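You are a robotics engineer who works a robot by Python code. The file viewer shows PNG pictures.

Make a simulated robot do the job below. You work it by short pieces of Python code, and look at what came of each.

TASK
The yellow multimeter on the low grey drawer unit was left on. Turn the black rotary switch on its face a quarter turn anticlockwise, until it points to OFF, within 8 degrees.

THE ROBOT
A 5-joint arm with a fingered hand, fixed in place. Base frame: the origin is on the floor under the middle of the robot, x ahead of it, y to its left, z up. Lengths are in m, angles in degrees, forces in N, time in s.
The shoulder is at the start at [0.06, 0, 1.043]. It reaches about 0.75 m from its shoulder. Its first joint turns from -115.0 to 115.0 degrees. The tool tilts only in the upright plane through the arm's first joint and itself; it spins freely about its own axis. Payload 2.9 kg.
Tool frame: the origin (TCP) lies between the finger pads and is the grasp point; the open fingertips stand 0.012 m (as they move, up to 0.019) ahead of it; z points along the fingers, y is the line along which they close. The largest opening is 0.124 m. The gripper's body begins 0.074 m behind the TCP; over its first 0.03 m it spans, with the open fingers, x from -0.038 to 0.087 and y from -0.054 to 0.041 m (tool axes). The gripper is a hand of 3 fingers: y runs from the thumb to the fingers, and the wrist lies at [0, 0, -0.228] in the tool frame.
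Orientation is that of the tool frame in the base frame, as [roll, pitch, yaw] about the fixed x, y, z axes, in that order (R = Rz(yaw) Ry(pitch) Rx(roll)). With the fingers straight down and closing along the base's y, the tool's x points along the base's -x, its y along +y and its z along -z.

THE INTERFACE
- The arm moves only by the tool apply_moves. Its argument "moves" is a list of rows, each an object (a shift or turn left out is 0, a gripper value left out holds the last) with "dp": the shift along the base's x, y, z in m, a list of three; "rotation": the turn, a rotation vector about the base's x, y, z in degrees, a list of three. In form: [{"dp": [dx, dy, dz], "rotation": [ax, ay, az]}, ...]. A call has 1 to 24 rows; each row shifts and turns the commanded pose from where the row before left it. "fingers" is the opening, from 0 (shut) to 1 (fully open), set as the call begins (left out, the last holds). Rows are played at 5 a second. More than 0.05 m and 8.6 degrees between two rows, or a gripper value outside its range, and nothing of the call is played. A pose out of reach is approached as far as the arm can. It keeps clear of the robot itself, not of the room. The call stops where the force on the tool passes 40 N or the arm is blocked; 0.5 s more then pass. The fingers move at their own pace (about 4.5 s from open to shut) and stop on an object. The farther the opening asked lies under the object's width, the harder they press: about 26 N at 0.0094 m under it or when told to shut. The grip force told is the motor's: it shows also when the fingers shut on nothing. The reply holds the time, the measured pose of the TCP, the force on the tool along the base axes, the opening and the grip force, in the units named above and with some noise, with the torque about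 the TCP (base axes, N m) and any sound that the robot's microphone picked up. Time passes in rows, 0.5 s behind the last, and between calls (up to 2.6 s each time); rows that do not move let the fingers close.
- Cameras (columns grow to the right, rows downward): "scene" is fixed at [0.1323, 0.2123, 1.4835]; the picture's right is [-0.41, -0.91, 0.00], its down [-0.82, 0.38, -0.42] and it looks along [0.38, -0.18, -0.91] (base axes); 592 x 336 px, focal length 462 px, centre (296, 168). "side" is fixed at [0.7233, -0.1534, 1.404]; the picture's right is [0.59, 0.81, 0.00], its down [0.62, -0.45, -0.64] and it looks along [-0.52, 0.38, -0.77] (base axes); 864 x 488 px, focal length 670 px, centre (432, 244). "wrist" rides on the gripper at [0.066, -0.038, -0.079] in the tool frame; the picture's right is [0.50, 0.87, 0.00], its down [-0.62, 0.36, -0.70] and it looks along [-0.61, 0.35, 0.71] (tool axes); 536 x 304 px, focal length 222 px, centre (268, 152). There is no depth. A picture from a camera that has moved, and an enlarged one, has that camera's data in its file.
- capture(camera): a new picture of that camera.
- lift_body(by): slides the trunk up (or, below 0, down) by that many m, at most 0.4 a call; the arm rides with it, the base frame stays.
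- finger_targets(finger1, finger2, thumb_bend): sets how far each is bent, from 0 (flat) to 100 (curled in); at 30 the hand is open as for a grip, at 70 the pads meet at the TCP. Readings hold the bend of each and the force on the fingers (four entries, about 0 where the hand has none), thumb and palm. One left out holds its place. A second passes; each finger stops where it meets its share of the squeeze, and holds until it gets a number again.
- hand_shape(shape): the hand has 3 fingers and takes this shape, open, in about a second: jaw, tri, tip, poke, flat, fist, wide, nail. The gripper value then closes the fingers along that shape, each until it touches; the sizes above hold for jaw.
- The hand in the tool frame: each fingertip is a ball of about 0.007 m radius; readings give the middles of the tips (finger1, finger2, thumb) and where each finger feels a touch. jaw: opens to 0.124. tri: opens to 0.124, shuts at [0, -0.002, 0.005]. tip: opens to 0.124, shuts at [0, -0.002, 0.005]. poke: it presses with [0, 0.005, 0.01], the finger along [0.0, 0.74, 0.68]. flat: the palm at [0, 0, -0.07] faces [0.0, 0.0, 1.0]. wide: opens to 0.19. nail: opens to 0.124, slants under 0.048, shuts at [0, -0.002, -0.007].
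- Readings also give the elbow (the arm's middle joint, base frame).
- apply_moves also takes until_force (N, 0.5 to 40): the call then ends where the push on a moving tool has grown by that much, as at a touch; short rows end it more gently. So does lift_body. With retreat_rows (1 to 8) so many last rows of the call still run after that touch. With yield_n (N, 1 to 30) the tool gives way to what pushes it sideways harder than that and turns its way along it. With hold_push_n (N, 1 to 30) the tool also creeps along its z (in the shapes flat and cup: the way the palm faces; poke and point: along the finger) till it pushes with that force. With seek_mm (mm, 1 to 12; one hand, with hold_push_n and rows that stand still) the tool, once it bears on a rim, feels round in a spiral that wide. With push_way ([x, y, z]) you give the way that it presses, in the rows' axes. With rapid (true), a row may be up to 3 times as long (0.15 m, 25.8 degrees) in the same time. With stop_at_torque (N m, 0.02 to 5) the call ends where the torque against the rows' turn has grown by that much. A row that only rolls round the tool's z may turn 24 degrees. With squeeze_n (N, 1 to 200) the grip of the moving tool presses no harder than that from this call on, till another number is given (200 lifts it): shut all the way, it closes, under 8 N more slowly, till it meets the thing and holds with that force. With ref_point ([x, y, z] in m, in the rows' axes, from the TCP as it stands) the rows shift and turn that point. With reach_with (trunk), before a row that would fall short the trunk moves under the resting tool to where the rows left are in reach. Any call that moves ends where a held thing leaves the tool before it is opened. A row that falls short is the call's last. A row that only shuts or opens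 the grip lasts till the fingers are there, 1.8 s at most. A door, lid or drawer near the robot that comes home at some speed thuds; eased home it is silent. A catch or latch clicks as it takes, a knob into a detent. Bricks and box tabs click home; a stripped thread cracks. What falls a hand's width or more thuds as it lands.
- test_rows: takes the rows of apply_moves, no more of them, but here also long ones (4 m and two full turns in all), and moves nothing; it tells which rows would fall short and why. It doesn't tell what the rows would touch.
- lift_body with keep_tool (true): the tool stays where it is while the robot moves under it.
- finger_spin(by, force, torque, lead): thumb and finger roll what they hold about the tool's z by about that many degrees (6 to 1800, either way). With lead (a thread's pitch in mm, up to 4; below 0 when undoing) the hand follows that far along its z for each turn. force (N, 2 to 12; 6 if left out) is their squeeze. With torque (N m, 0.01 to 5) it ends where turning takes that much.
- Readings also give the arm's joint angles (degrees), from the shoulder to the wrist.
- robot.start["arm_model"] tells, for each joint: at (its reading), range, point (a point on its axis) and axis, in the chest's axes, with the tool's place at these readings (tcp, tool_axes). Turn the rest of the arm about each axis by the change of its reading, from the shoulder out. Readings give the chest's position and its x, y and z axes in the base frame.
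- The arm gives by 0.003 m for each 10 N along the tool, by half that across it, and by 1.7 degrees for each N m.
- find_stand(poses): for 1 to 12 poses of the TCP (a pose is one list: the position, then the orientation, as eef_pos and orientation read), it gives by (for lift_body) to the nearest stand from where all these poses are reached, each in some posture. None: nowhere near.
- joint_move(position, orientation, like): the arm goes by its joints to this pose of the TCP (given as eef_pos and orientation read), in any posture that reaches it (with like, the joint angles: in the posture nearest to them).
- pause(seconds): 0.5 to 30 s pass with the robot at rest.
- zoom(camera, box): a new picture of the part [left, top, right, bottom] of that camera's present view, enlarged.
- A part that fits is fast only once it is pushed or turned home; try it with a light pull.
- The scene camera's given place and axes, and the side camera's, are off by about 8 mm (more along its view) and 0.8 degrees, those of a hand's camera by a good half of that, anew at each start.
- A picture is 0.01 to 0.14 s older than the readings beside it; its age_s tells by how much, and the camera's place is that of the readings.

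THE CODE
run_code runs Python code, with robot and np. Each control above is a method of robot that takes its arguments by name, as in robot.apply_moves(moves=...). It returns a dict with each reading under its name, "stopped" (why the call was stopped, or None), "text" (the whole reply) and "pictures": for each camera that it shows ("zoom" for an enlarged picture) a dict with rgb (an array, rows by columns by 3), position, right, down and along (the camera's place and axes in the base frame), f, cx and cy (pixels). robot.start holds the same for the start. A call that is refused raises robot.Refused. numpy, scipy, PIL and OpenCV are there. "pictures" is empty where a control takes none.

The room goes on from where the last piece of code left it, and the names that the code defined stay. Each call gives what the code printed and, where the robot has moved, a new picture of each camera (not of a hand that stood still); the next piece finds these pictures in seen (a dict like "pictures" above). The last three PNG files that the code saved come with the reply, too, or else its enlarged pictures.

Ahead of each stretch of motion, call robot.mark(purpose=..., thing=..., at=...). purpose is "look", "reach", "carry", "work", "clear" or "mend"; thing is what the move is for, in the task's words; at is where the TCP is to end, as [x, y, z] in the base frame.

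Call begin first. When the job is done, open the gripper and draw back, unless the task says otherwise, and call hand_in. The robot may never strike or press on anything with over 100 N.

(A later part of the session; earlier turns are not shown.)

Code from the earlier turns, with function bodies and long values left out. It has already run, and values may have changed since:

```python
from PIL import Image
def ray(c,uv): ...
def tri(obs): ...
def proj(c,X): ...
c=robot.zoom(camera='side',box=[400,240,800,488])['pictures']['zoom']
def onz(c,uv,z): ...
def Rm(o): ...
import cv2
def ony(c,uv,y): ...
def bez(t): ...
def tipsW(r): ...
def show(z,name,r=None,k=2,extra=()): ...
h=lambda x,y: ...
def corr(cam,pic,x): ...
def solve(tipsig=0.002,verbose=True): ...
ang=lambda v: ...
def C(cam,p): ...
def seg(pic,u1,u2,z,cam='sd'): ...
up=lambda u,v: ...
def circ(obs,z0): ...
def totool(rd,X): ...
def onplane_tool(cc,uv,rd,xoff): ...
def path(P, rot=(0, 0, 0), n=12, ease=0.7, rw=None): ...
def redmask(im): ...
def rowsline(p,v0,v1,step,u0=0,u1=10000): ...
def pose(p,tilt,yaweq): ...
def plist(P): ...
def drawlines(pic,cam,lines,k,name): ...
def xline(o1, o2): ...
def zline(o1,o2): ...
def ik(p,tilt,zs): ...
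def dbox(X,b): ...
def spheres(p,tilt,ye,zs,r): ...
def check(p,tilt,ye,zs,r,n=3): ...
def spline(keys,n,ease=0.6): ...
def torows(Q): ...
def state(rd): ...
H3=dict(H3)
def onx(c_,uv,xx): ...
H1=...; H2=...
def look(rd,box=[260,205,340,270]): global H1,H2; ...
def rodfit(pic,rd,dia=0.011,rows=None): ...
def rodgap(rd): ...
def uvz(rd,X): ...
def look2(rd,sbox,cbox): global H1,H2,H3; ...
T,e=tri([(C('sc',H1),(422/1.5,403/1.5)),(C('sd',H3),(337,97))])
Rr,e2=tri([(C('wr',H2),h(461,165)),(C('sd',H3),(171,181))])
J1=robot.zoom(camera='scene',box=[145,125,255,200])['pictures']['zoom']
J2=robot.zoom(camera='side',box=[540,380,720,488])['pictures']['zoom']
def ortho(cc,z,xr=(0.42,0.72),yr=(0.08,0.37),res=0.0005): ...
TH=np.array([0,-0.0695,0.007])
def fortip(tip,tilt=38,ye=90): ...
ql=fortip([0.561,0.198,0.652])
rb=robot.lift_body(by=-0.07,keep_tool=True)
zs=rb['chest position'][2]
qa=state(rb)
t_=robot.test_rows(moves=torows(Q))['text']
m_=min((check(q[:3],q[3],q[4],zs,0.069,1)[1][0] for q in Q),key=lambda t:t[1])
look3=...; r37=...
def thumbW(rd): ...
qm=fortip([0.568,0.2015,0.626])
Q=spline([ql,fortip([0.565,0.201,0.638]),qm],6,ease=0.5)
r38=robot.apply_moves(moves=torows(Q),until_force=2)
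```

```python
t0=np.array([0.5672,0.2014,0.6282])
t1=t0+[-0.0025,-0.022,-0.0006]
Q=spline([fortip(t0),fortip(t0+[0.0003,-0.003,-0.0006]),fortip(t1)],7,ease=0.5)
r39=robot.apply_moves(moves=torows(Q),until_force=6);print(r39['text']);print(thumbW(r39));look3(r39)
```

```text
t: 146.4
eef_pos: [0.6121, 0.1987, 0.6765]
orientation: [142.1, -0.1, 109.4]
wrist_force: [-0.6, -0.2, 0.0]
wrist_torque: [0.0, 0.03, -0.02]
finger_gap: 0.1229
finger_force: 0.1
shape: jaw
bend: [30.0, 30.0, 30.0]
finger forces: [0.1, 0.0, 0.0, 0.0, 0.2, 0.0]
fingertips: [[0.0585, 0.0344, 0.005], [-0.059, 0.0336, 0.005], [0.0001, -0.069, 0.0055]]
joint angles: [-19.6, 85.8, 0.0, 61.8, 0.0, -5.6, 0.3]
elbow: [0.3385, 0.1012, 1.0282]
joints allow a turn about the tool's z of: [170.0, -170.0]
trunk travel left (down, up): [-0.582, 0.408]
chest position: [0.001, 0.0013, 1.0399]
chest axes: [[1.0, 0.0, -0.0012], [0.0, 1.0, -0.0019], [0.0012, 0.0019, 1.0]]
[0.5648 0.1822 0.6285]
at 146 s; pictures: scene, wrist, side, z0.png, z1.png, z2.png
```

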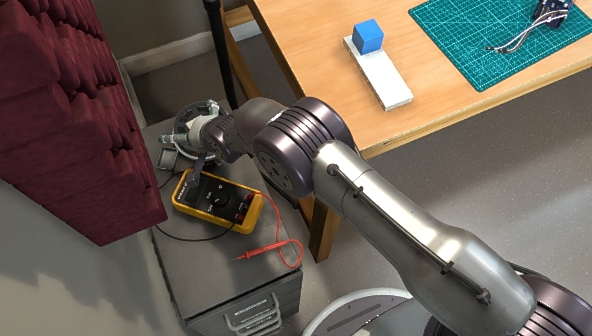

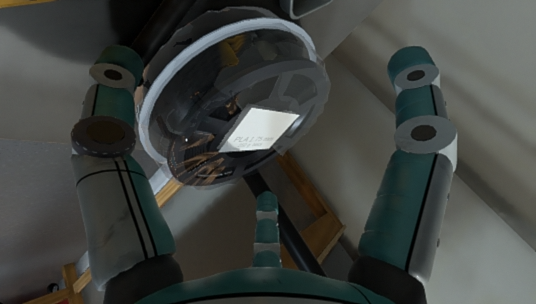

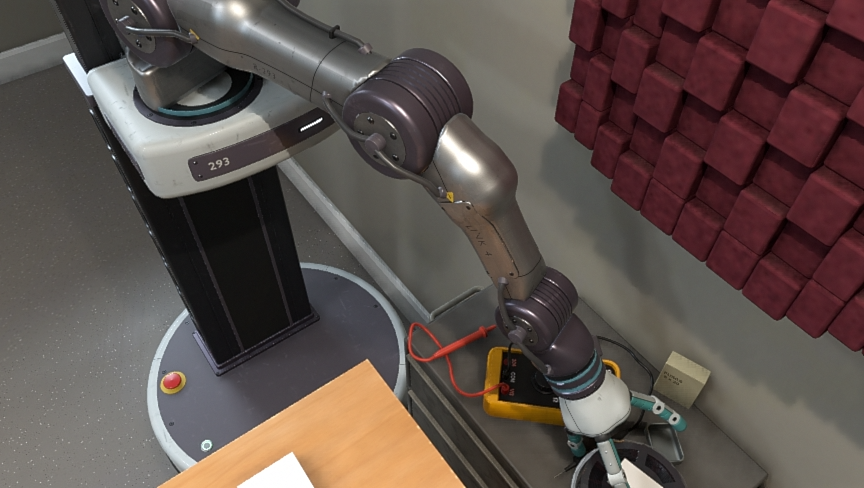

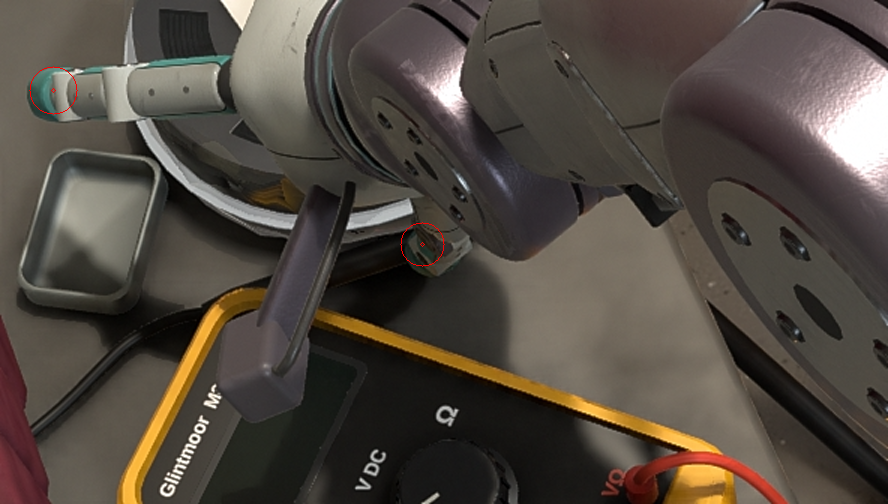

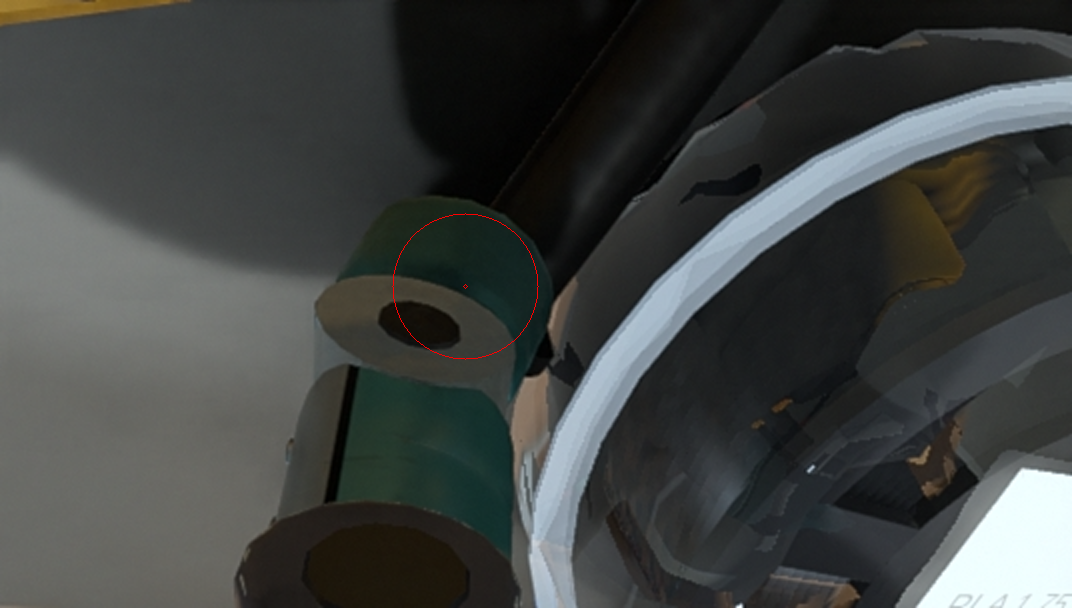

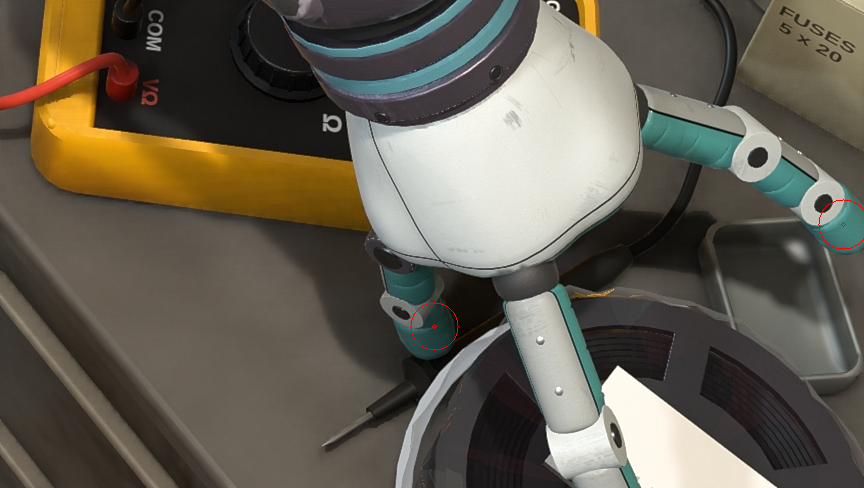

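```python
for n,u in (('tip',(322,449)),('collar',(420,373)),('rear',(629,252))): print(n,onz(C('sd',H3),u,0.616))
for u in ((710,0),(535,240)): print(onz(C('wr',H2),h(*u),0.616))
print(tri([(C('wr',H2),h(466,283)),(C('sd',H3),(428,332))]))
```

```text
tip [0.5684 0.1364 0.616 ]
collar [0.5686 0.1746 0.616 ]
rear [0.5783 0.251  0.616 ]
[0.5762 0.2145 0.616 ]
[0.5746 0.1828 0.616 ]
(array([0.5641, 0.1806, 0.6276]), [0.0009, 0.0009])
at 146 s; pictures: none, as the robot has not moved
```

```python
tk=[t1,[0.5635,0.179,0.636],[0.569,0.153,0.636],[0.581,0.138,0.630],[0.5815,0.1385,0.6185]]
Q=spline([fortip(t) for t in tk],11,ease=0.5)
r40=robot.apply_moves(moves=torows(Q),until_force=3);print(r40['stopped'],r40['wrist_force'],r40['finger forces'],thumbW(r40))
tn=thumbW(r40)
if tn[2]<0.621:
    t2=np.array([0.540,0.153,0.6185])
    Q=spline([fortip(t) for t in (tk[-1] if not r40['stopped'] else tn,[0.569,0.146,0.6185],t2)],9,ease=0.5)
    r40=robot.apply_moves(moves=torows(Q),until_force=3);print(r40['stopped'],r40['wrist_force'],r40['finger forces'],thumbW(r40))
look3(r40)
```

```text
None [-0.9, 0.2, 0.7] [0.0, 0.0, 0.1, 0.0, 0.1, 0.0] [0.5819 0.139  0.6199]
None [0.4, 0.5, 0.7] [0.1, 0.1, 0.0, 0.0, 0.1, 0.0] [0.5395 0.1538 0.6179]
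at 152 s; pictures: scene, wrist, side, z0.png, z1.png, z2.png
```

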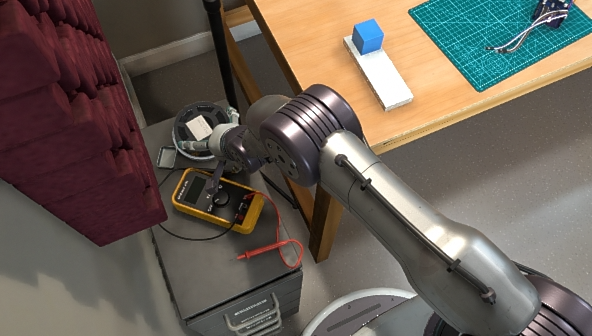

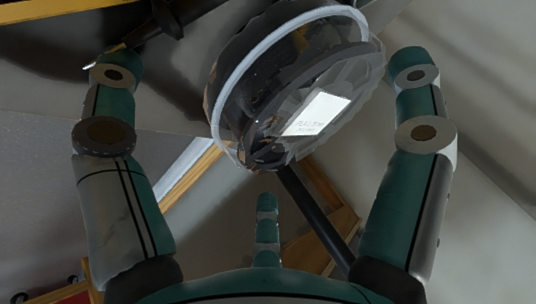

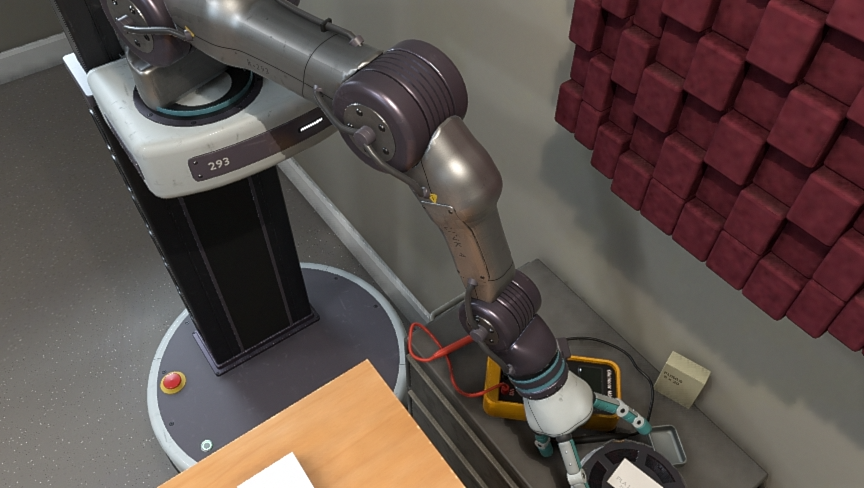

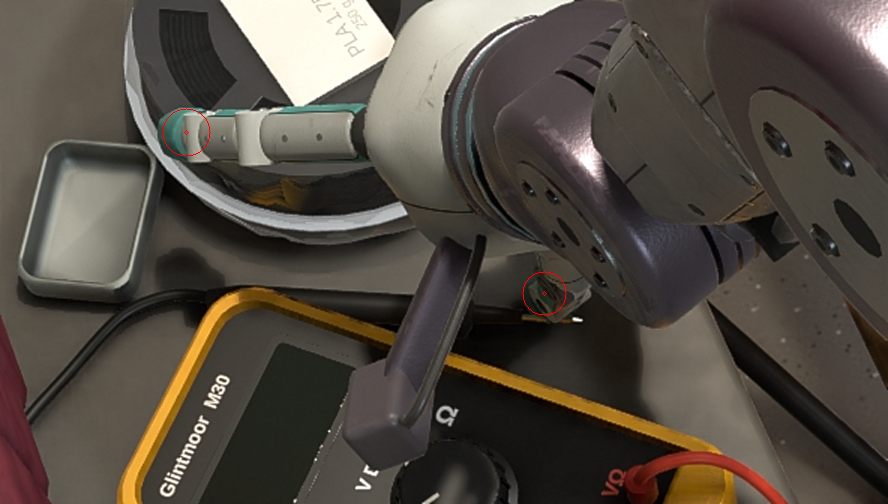

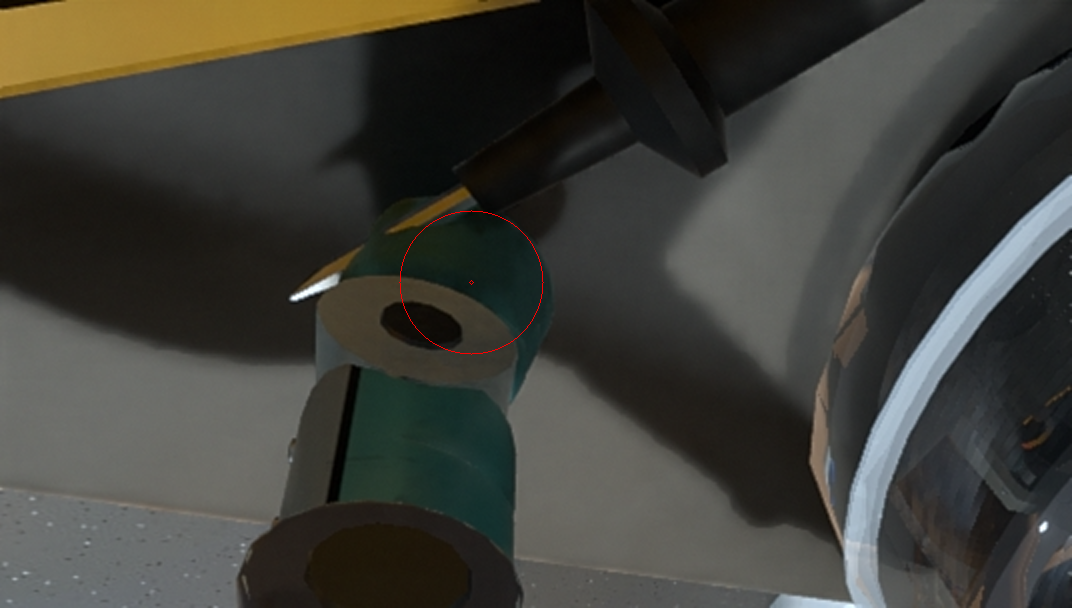

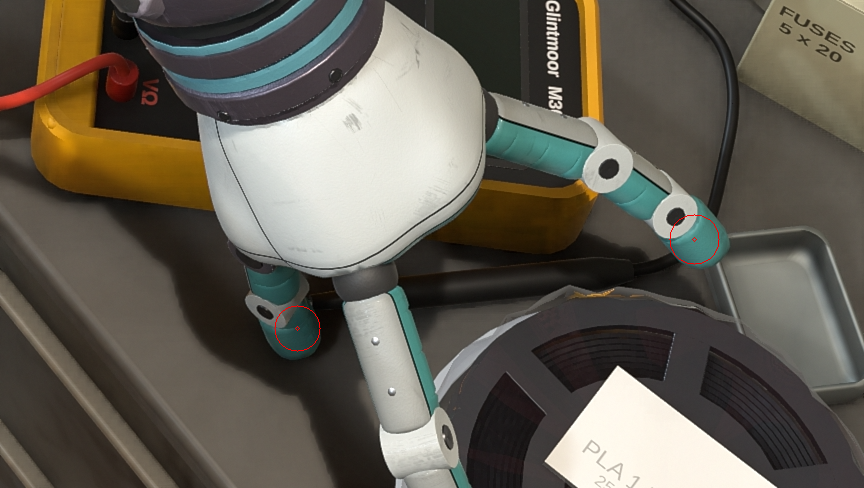

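```python
Tb,e=tri([(C('wr',H2),h(291,298)),(C('sc',H1),(582/1.5,320/1.5))]);Rb=onz(C('sd',H3),(634,267),0.614);Cb=onz(C('wr',H2),h(660,82),0.6165)
print(Tb,e,Rb,Cb,onz(C('sd',H3),(440,289),0.616),onz(C('sc',H1),(380/1.5,307/1.5),0.616),onz(C('wr',H2),h(790,10),0.616),ang(Rb-Tb))
ax=(Rb-Tb)*[1,1,0];ax/=np.linalg.norm(ax);nr=np.array([ax[1],-ax[0],0])
offs=[(X-Tb)@nr for X in (Cb,onz(C('sd',H3),(440,289),0.616),onz(C('sc',H1),(380/1.5,307/1.5),0.616))];print(offs,(Cb-Tb)@ax)
t3=Tb+ax*0.047+nr*(np.mean(offs)+0.0015);t3[2]=0.626;print(t3)
Q=spline([fortip(t) for t in (t2,t2+nr*0.005+[0,0.002,0.014],t3+nr*0.003-ax*0.008+[0,0,0.014],t3+[0,0,0.007],t3)],10,ease=0.5)
r41=robot.apply_moves(moves=torows(Q),until_force=2.2);print(r41['text']);print(thumbW(r41));look3(r41)
```

```text
[0.5261 0.1462 0.6192] [0.0006, 0.0006] [0.5821 0.2498 0.614 ] [0.5454 0.1789 0.6165] [0.5535 0.1972 0.616 ] [0.5563 0.2008 0.616 ] [0.5524 0.1912 0.616 ] 61.58636828902941
[np.float64(0.0014324273601886693), np.float64(-0.00010536320913876623), np.float64(0.0005751680471245103)] 0.03794062397791074
[0.5503 0.1865 0.626 ]
t: 155.7
eef_pos: [0.5966, 0.2051, 0.6741]
orientation: [142.1, 0.0, 110.8]
wrist_force: [0.5, -0.3, -0.5]
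wrist_torque: [0.01, 0.01, 0.0]
finger_gap: 0.123
finger_force: 0.1
shape: jaw
bend: [30.0, 30.0, 30.0]
finger forces: [0.1, 0.1, 0.0, 0.1, 0.1, 0.0]
fingertips: [[0.0585, 0.0344, 0.005], [-0.059, 0.0336, 0.005], [0.0001, -0.069, 0.0055]]
joint angles: [-20.8, 84.4, 0.0, 66.8, 0.0, -9.1, 0.1]
elbow: [0.3359, 0.1032, 1.0356]
joints allow a turn about the tool's z of: [170.0, -170.0]
trunk travel left (down, up): [-0.582, 0.408]
chest position: [0.0009, 0.0013, 1.0399]
chest axes: [[1.0, 0.0, -0.0012], [0.0, 1.0, -0.0019], [0.0012, 0.0019, 1.0]]
[0.5497 0.1874 0.6261]
at 156 s; pictures: scene, wrist, side, z0.png, z1.png, z2.png
```

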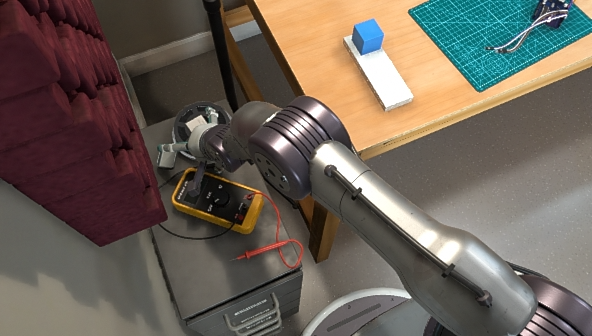

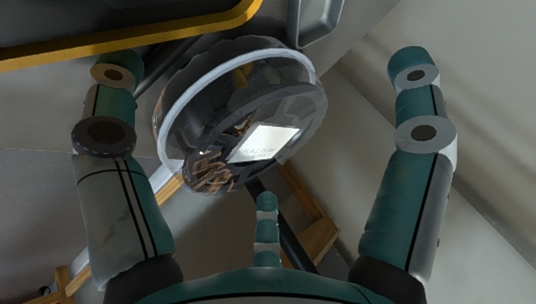

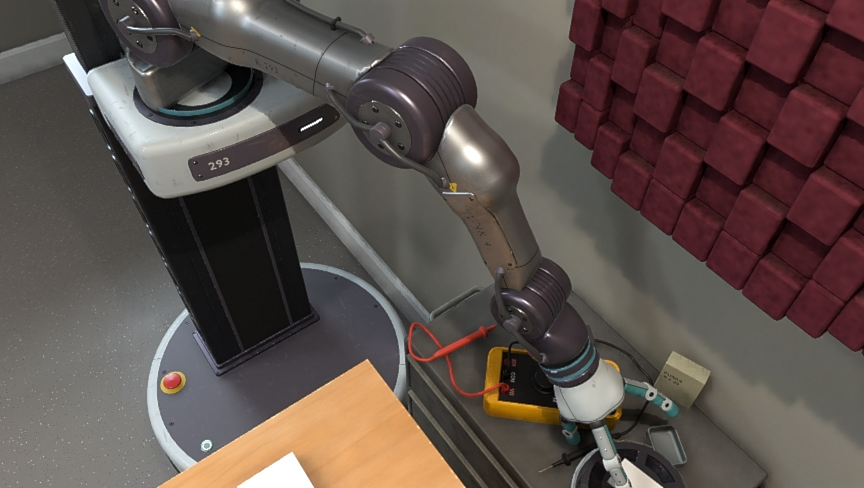

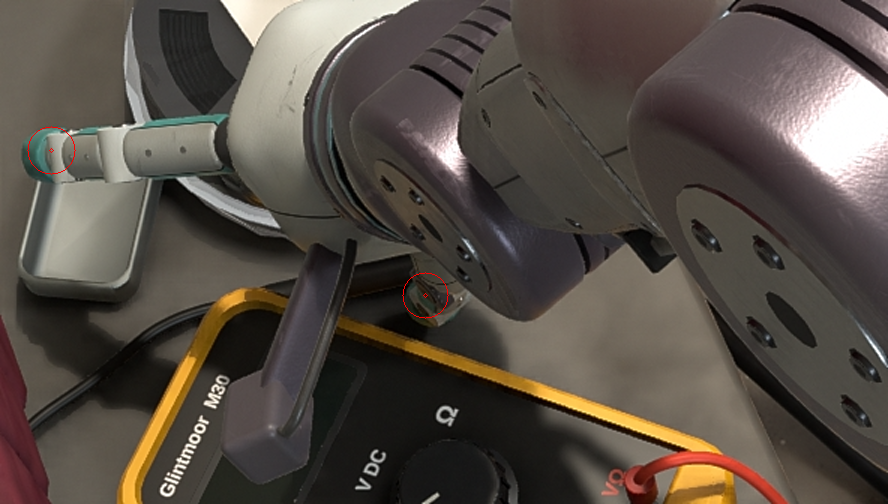

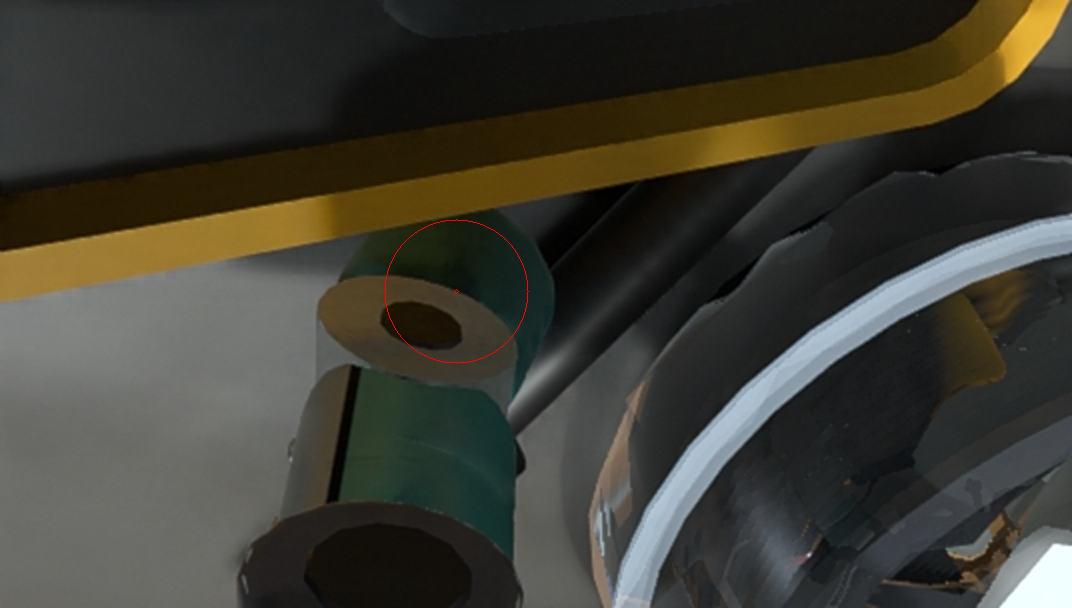

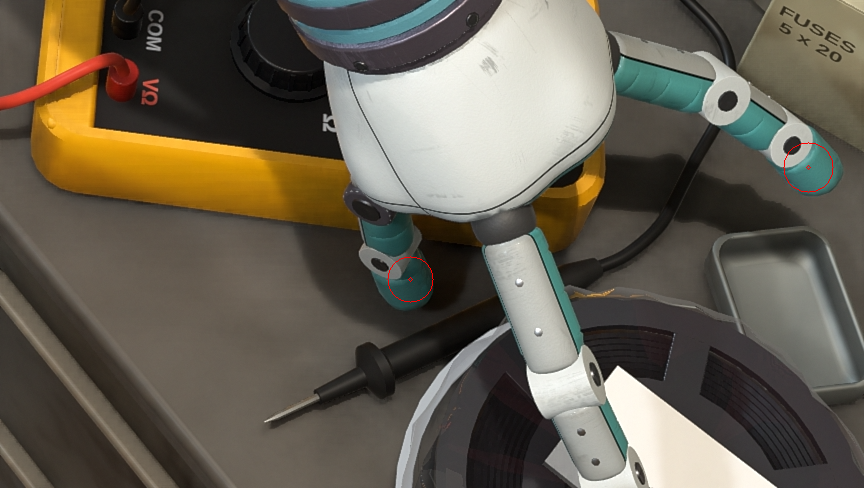

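```python
Tb,Cb,Rb=[onz(C('sd',H3),u,z) for u,z in (((265,423),0.618),((377,370),0.6165),((598,266),0.614))];print(Tb,Cb,Rb,ang(Rb-Tb))
ax=(Rb-Tb)*[1,1,0];ax/=np.linalg.norm(ax);nr=np.array([ax[1],-ax[0],0])
hk=Cb+ax*0.011+nr*0.0075;hk[0]=min(hk[0],0.569);print(hk)
tk=[t3,[0.553,0.185,0.637],[hk[0]-0.001,hk[1]+0.001,0.637],[hk[0],hk[1],0.627],[hk[0]-0.005,hk[1]-0.001,0.621],[0.555,0.169,0.620]]
Q=spline([fortip(t) for t in tk],12,ease=0.4)
r42=robot.apply_moves(moves=torows(Q),until_force=4);print(r42['stopped'],r42['wrist_force'],r42['finger forces'],thumbW(r42));look3(r42)
```

```text
[0.5537 0.1276 0.618 ] [0.5608 0.1649 0.6165] [0.5756 0.2413 0.614 ] 79.11834932506599
[0.569  0.1743 0.6165]
None [-0.9, 0.0, 0.0] [0.0, 0.0, 0.0, 0.0, 0.0, 0.0] [0.5537 0.1688 0.6203]
at 159 s; pictures: scene, wrist, side, z0.png, z1.png, z2.png
```

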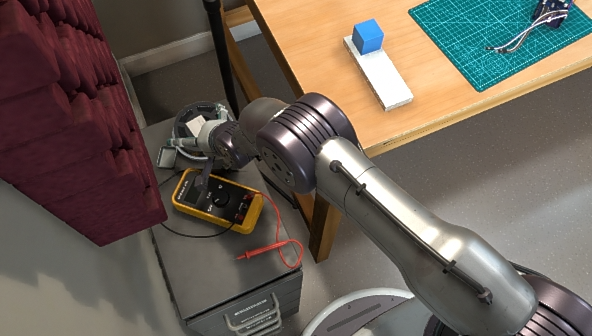

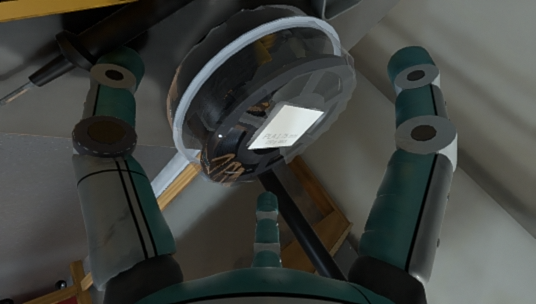

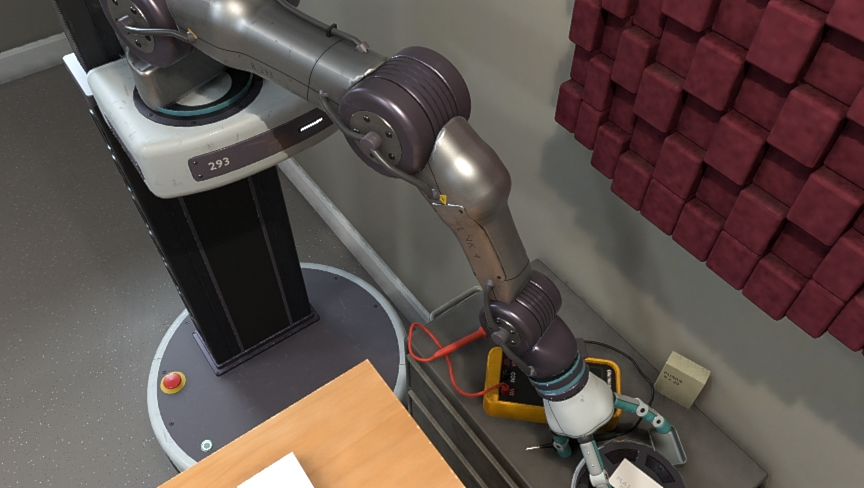

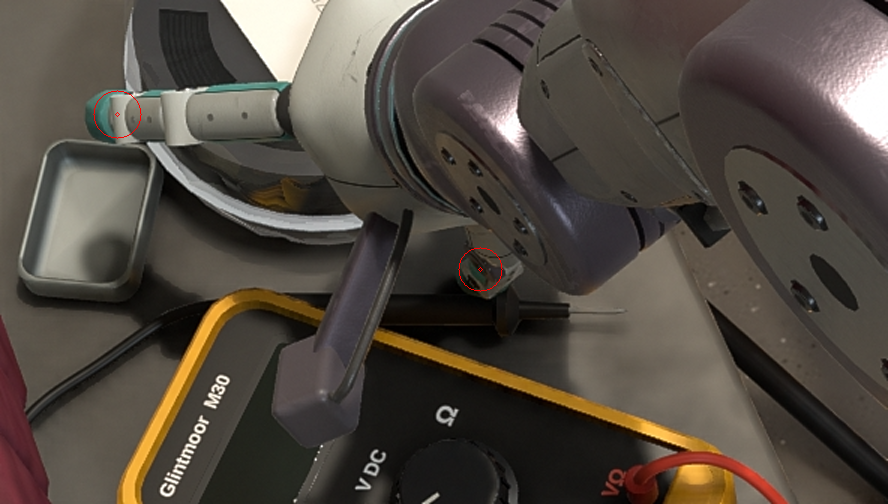

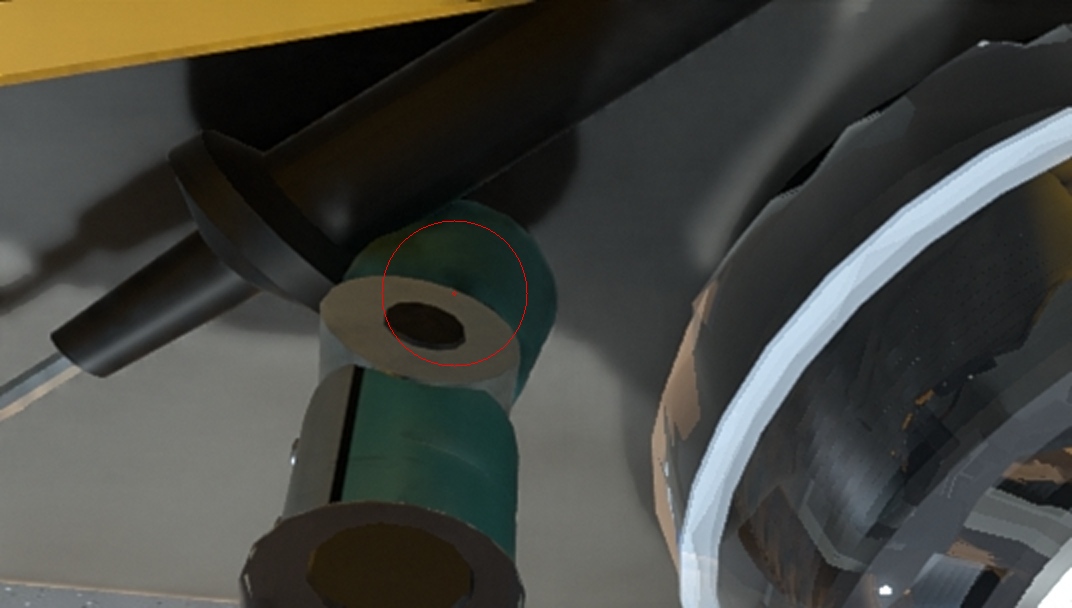

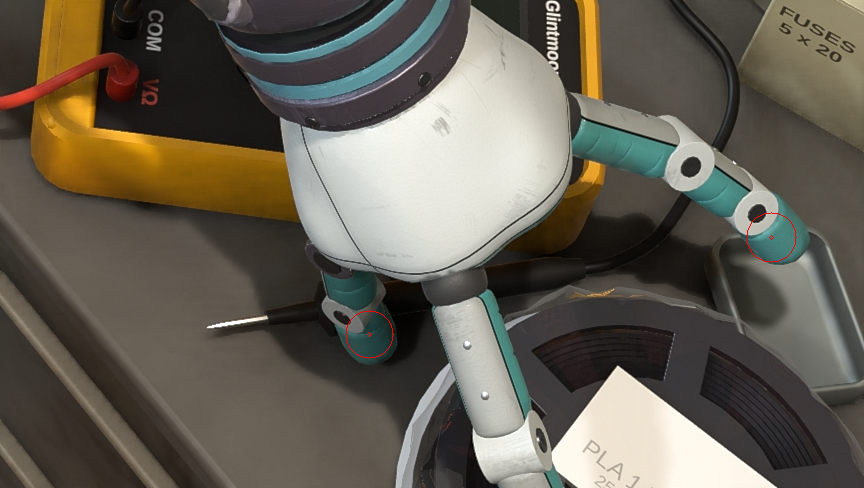

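```python
t4=np.array([0.512,0.141,0.620])
Q=spline([fortip(t) for t in (tk[-1],[0.535,0.152,0.620],t4)],10,ease=0.5)
r43=robot.apply_moves(moves=torows(Q),until_force=3);print(r43['stopped'],r43['wrist_force'],r43['finger forces'],thumbW(r43));look3(r43)
```

```text
None [0.4, 0.0, 0.5] [0.0, 0.0, 0.0, 0.0, 0.0, 0.1] [0.5106 0.1412 0.6199]
at 161 s; pictures: scene, wrist, side, z0.png, z1.png, z2.png
```

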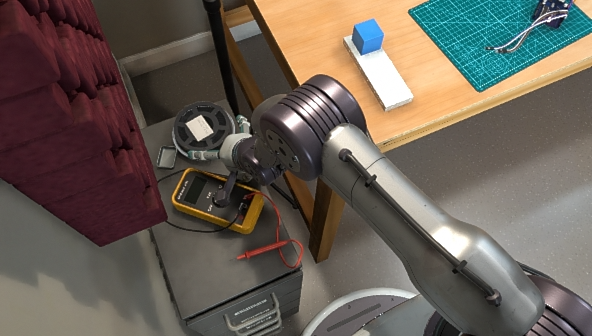

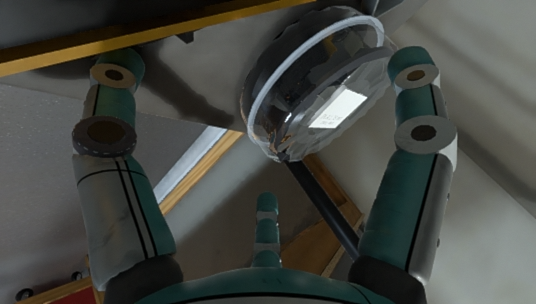

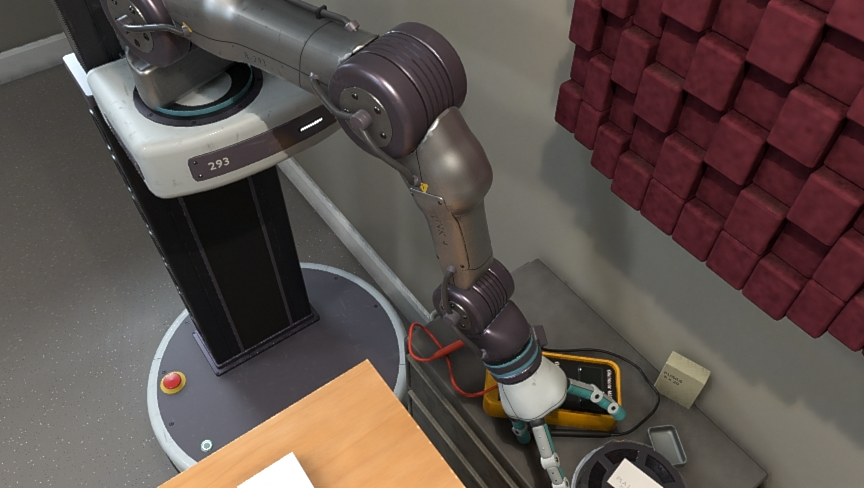

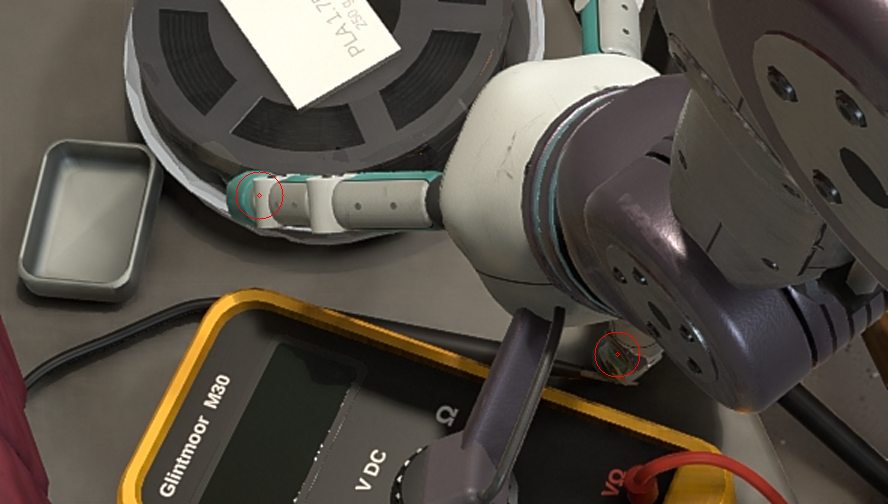

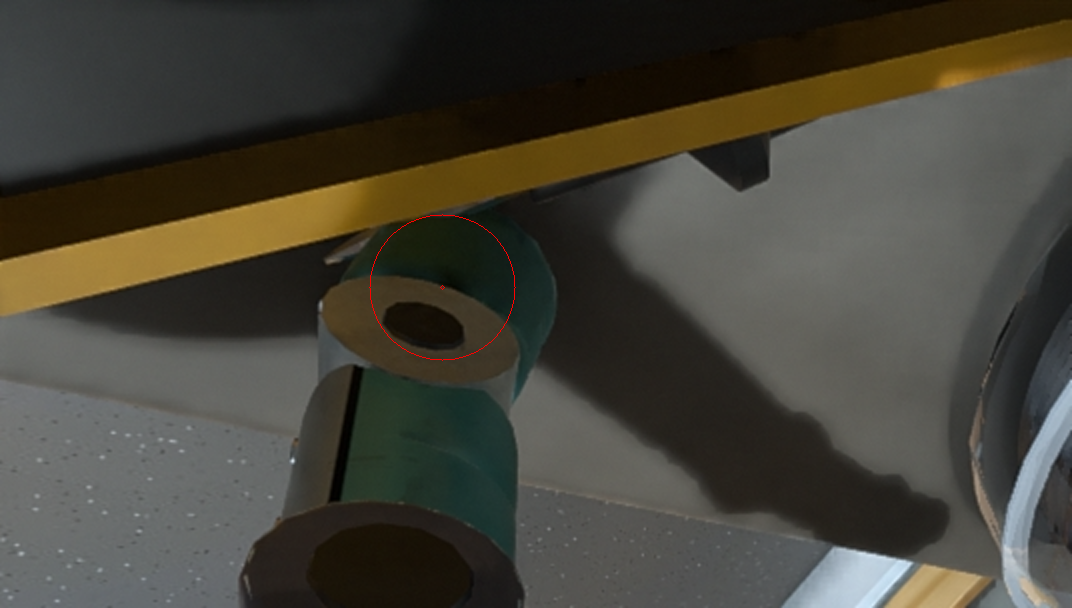

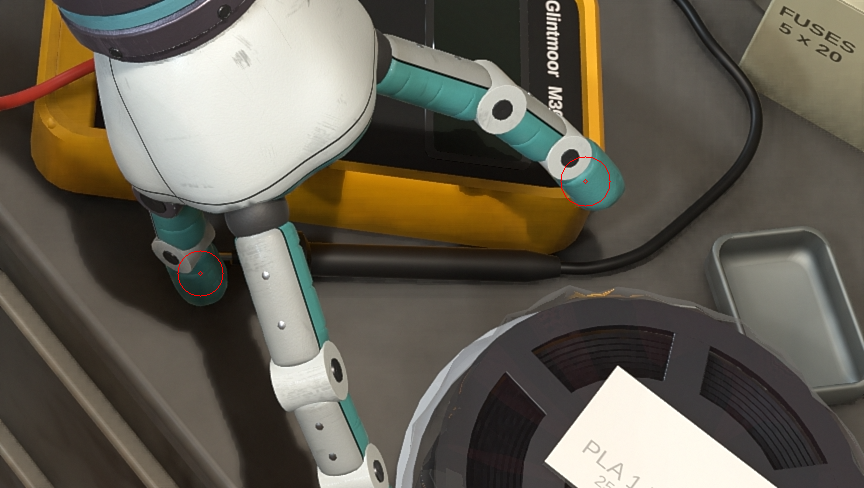

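```python
print(onz(C('wr',H2),h(325,264),0.618),onz(C('sd',H3),(561,268),0.614))
t5=np.array([0.531,0.143,0.621])
Q=spline([fortip(t) for t in (t4,[0.521,0.140,0.620],t5)],7,ease=0.5)
r44=robot.apply_moves(moves=torows(Q));print(r44['stopped'],r44['wrist_force'],r44['finger forces'],thumbW(r44));look3(r44)
```

```text
[0.5021 0.1374 0.618 ] [0.5695 0.2319 0.614 ]
None [0.7, -0.1, -0.5] [0.0, 0.1, 0.0, 0.1, 0.0, 0.1] [0.5309 0.1454 0.6208]
at 163 s; pictures: scene, wrist, side, z0.png, z1.png, z2.png
```

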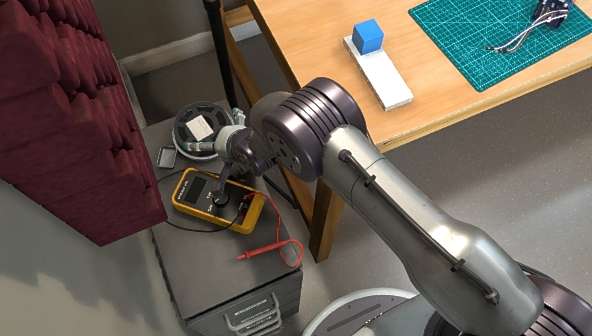

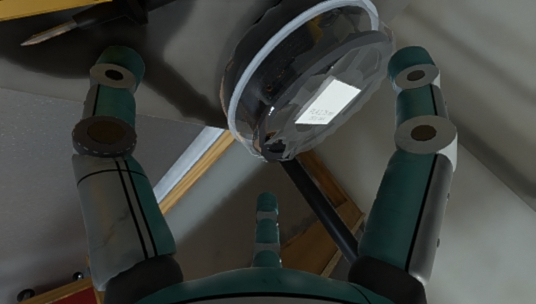

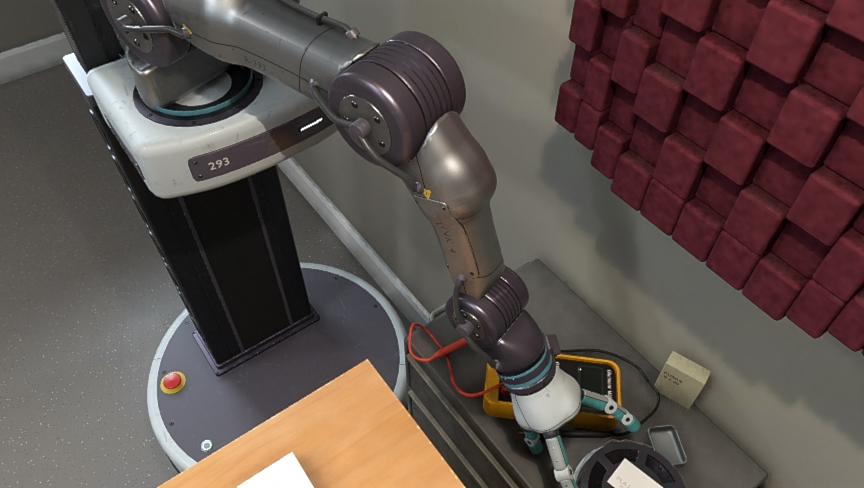

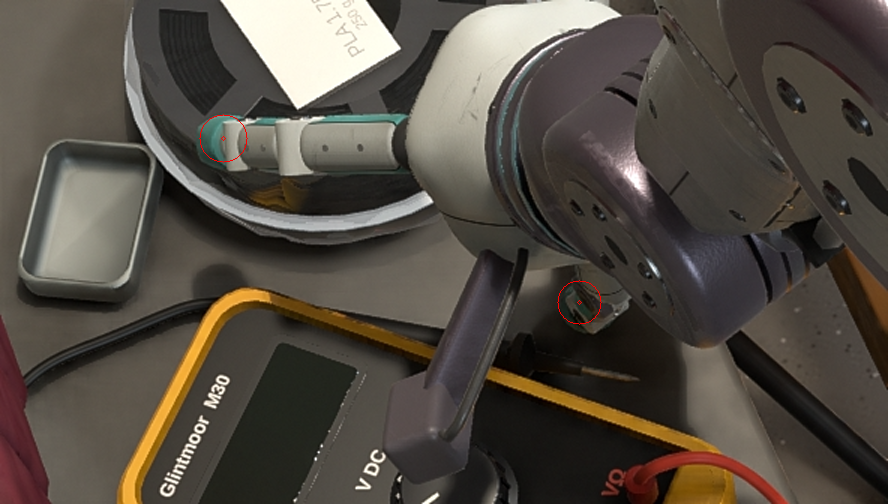

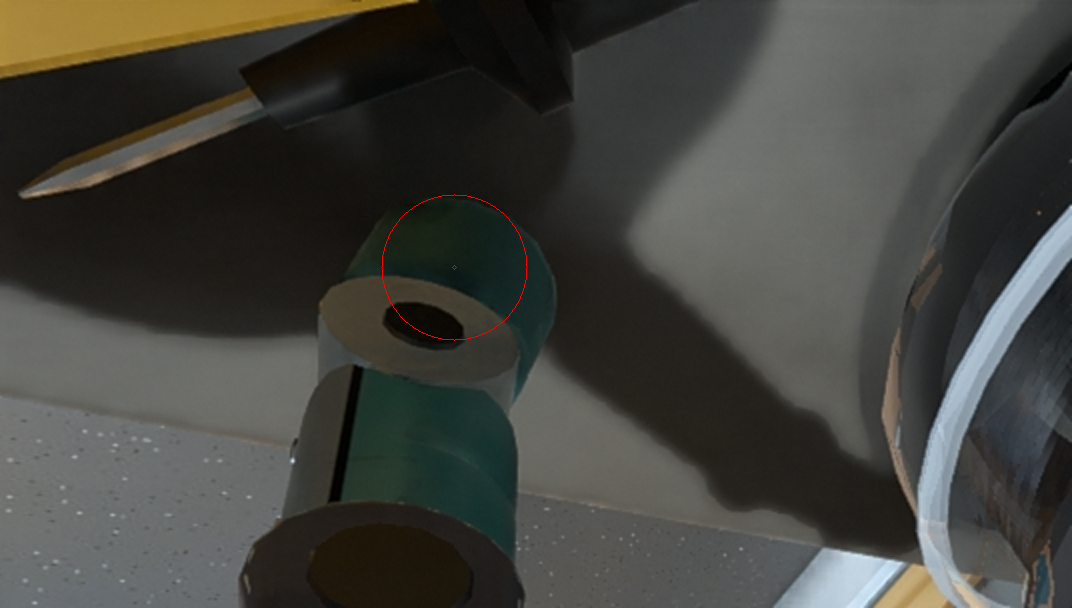

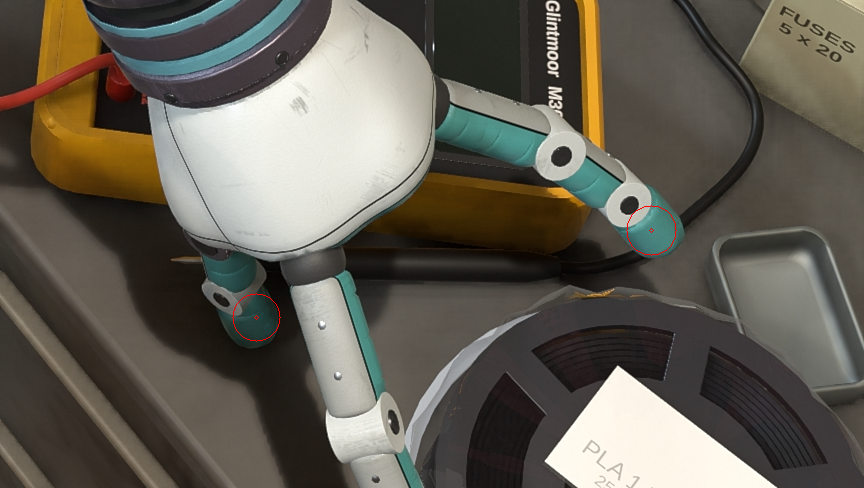

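```python
qa=fortip(t5);qz=[0.43,0.02,0.94,0,120]
Q=spline([qa,[qa[0]-0.004,qa[1]-0.006,0.73,36,90],[0.52,0.115,0.85,20,100],qz],20,ease=0.7)
t_=robot.test_rows(moves=torows(Q))['text'];m_=min((check(q[:3],q[3],q[4],zs,0.069,1)[1][0] for q in Q[3:]),key=lambda t:t[1]);print(t_[:200],m_)
if t_.startswith('every row') and m_[1]>0.02:
    robot.mark(purpose='clear',thing='yellow multimeter and its probes',at=qz[:3])
    r45=robot.apply_moves(moves=torows(Q));print(r45['text'])
K1=robot.zoom(camera='side',box=[400,240,800,488])['pictures']['zoom']
K2=robot.zoom(camera='side',box=[505,355,585,407])['pictures']['zoom']
K3=robot.zoom(camera='scene',box=[150,100,330,300])['pictures']['zoom']
Image.fromarray(np.vstack([c['rgb'],K1['rgb']])).save('z0.png');show(K2,'z1.png',k=1);show(K3,'z2.png',k=1.5)
```

```text
every row is in reach
fingertips at the last pose, as now bent (base frame): [[0.426, 0.088, 0.935], [0.49, -0.01, 0.935], [0.372, -0.017, 0.935]] ('f3-unit', 0.039)
t: 167.7
eef_pos: [0.4307, 0.0209, 0.9392]
orientation: [179.8, 0.2, 123.0]
wrist_force: [0.3, -0.8, -0.1]
wrist_torque: [-0.02, -0.02, 0.02]
finger_gap: 0.123
finger_force: 0.1
shape: jaw
bend: [30.0, 30.0, 30.0]
finger forces: [0.0, 0.0, 0.1, 0.0, 0.0, 0.0]
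fingertips: [[0.0585, 0.0344, 0.005], [-0.059, 0.0336, 0.005], [0.0001, -0.069, 0.0055]]
joint angles: [-3.1, 29.0, 0.0, 99.1, 0.0, 51.6, -30.0]
elbow: [0.2315, 0.009, 1.2832]
joints allow a turn about the tool's z of: [200.0, -140.0]
trunk travel left (down, up): [-0.582, 0.408]
chest position: [0.0004, 0.0018, 1.0403]
chest axes: [[1.0, 0.0, -0.0005], [0.0, 1.0, -0.0011], [0.0005, 0.0011, 1.0]]
at 168 s; pictures: scene, wrist, side, z0.png, z1.png, z2.png
```

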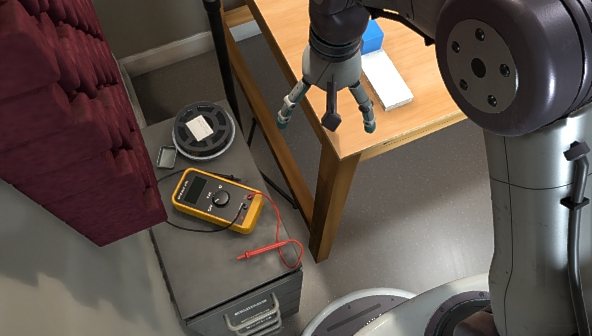

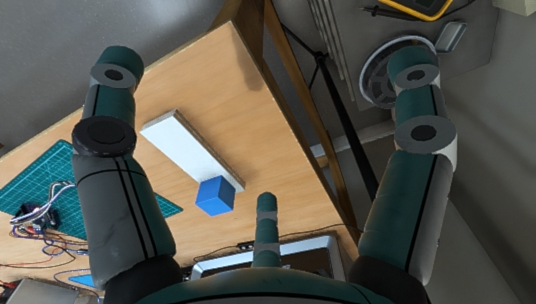

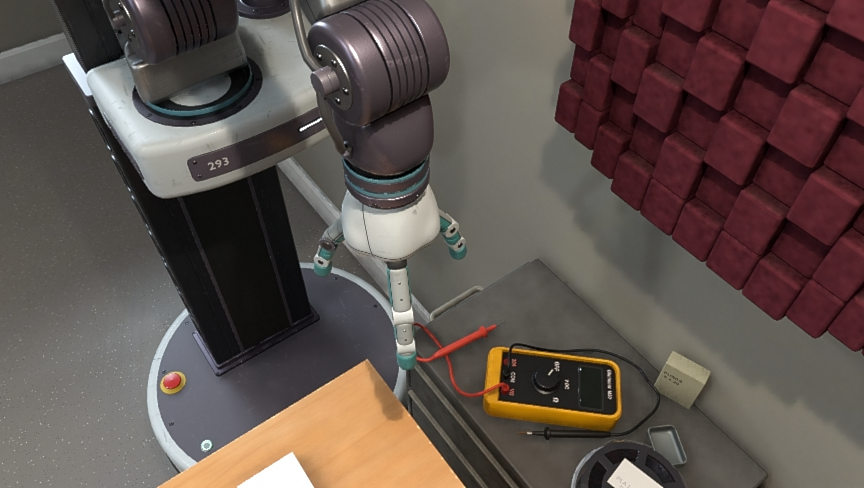

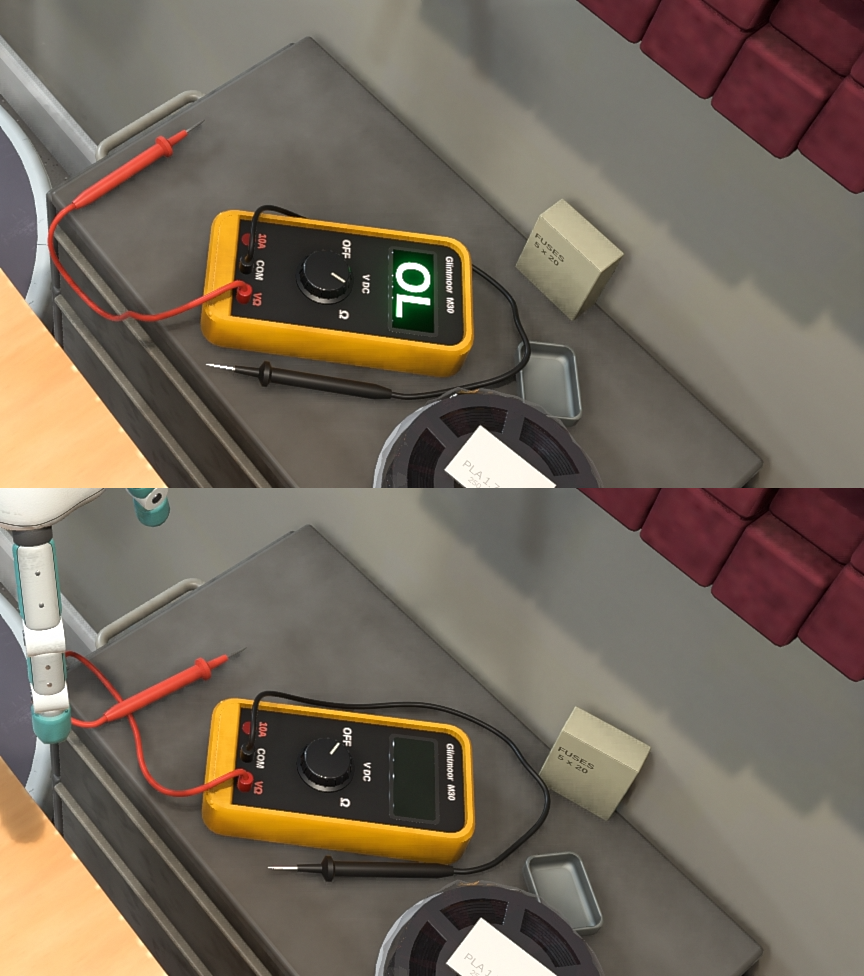

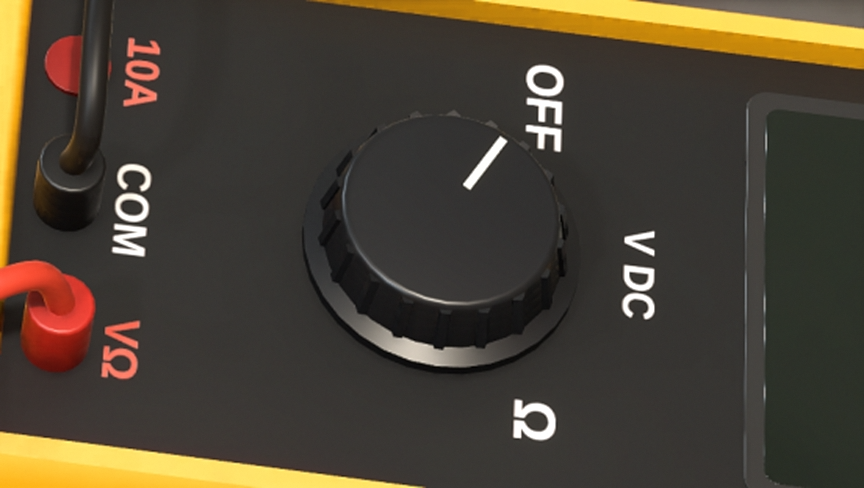

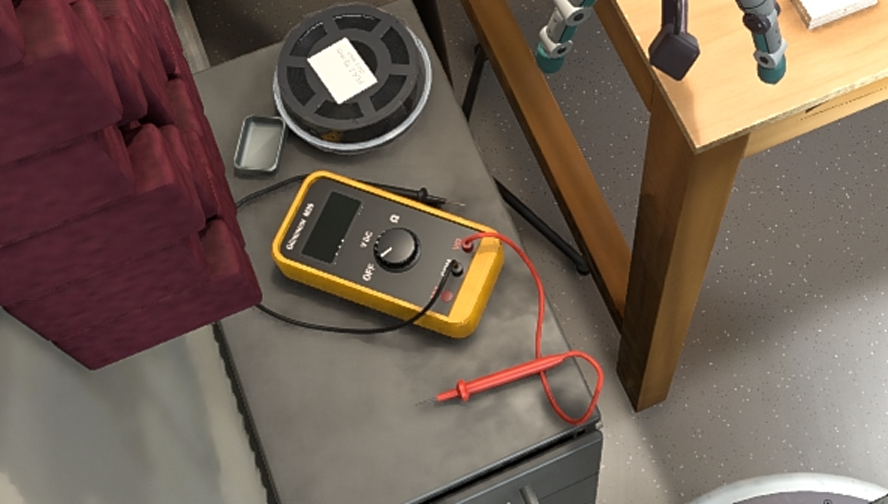

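```python
ck=C('sd',K2);ctr=onz(ck,(451,209),0.654)
print('pointer',ang(onz(ck,(503,139),0.654)-onz(ck,(468,186),0.654)),'OFF mark',ang(onz(ck,(544,108),0.643)-ctr))
for n,o,nw,z in (('red',((203,121),(75,205)),((247,160),(104,231)),0.617),('black',((206,365),(391,393)),((268,380),(455,383)),0.617),
   ('fuse',((516,263),(574,319)),((541,283),(611,332)),0.609),('tin',((575,352),(581,412)),((580,372),(602,430)),0.62),('spool',((473,424),(445,465)),((477,428),(448,468)),0.661)):
    A=seg(c,*o,z);B_=seg(K1,*nw,z);print(n,[round(float(np.linalg.norm(A[i]-B_[i])),3) for i in range(3)],round(B_[3]-A[3],1))
```

```text
pointer 106.23500552230867 OFF mark 106.47236384817975
red [0.045, 0.029, 0.036] -8.0
black [0.04, 0.041, 0.04] 8.3
fuse [0.02, 0.024, 0.021] 11.2
tin [0.013, 0.015, 0.013] 14.9
spool [0.003, 0.002, 0.003] -1.4
at 168 s; pictures: none, as the robot has not moved
```

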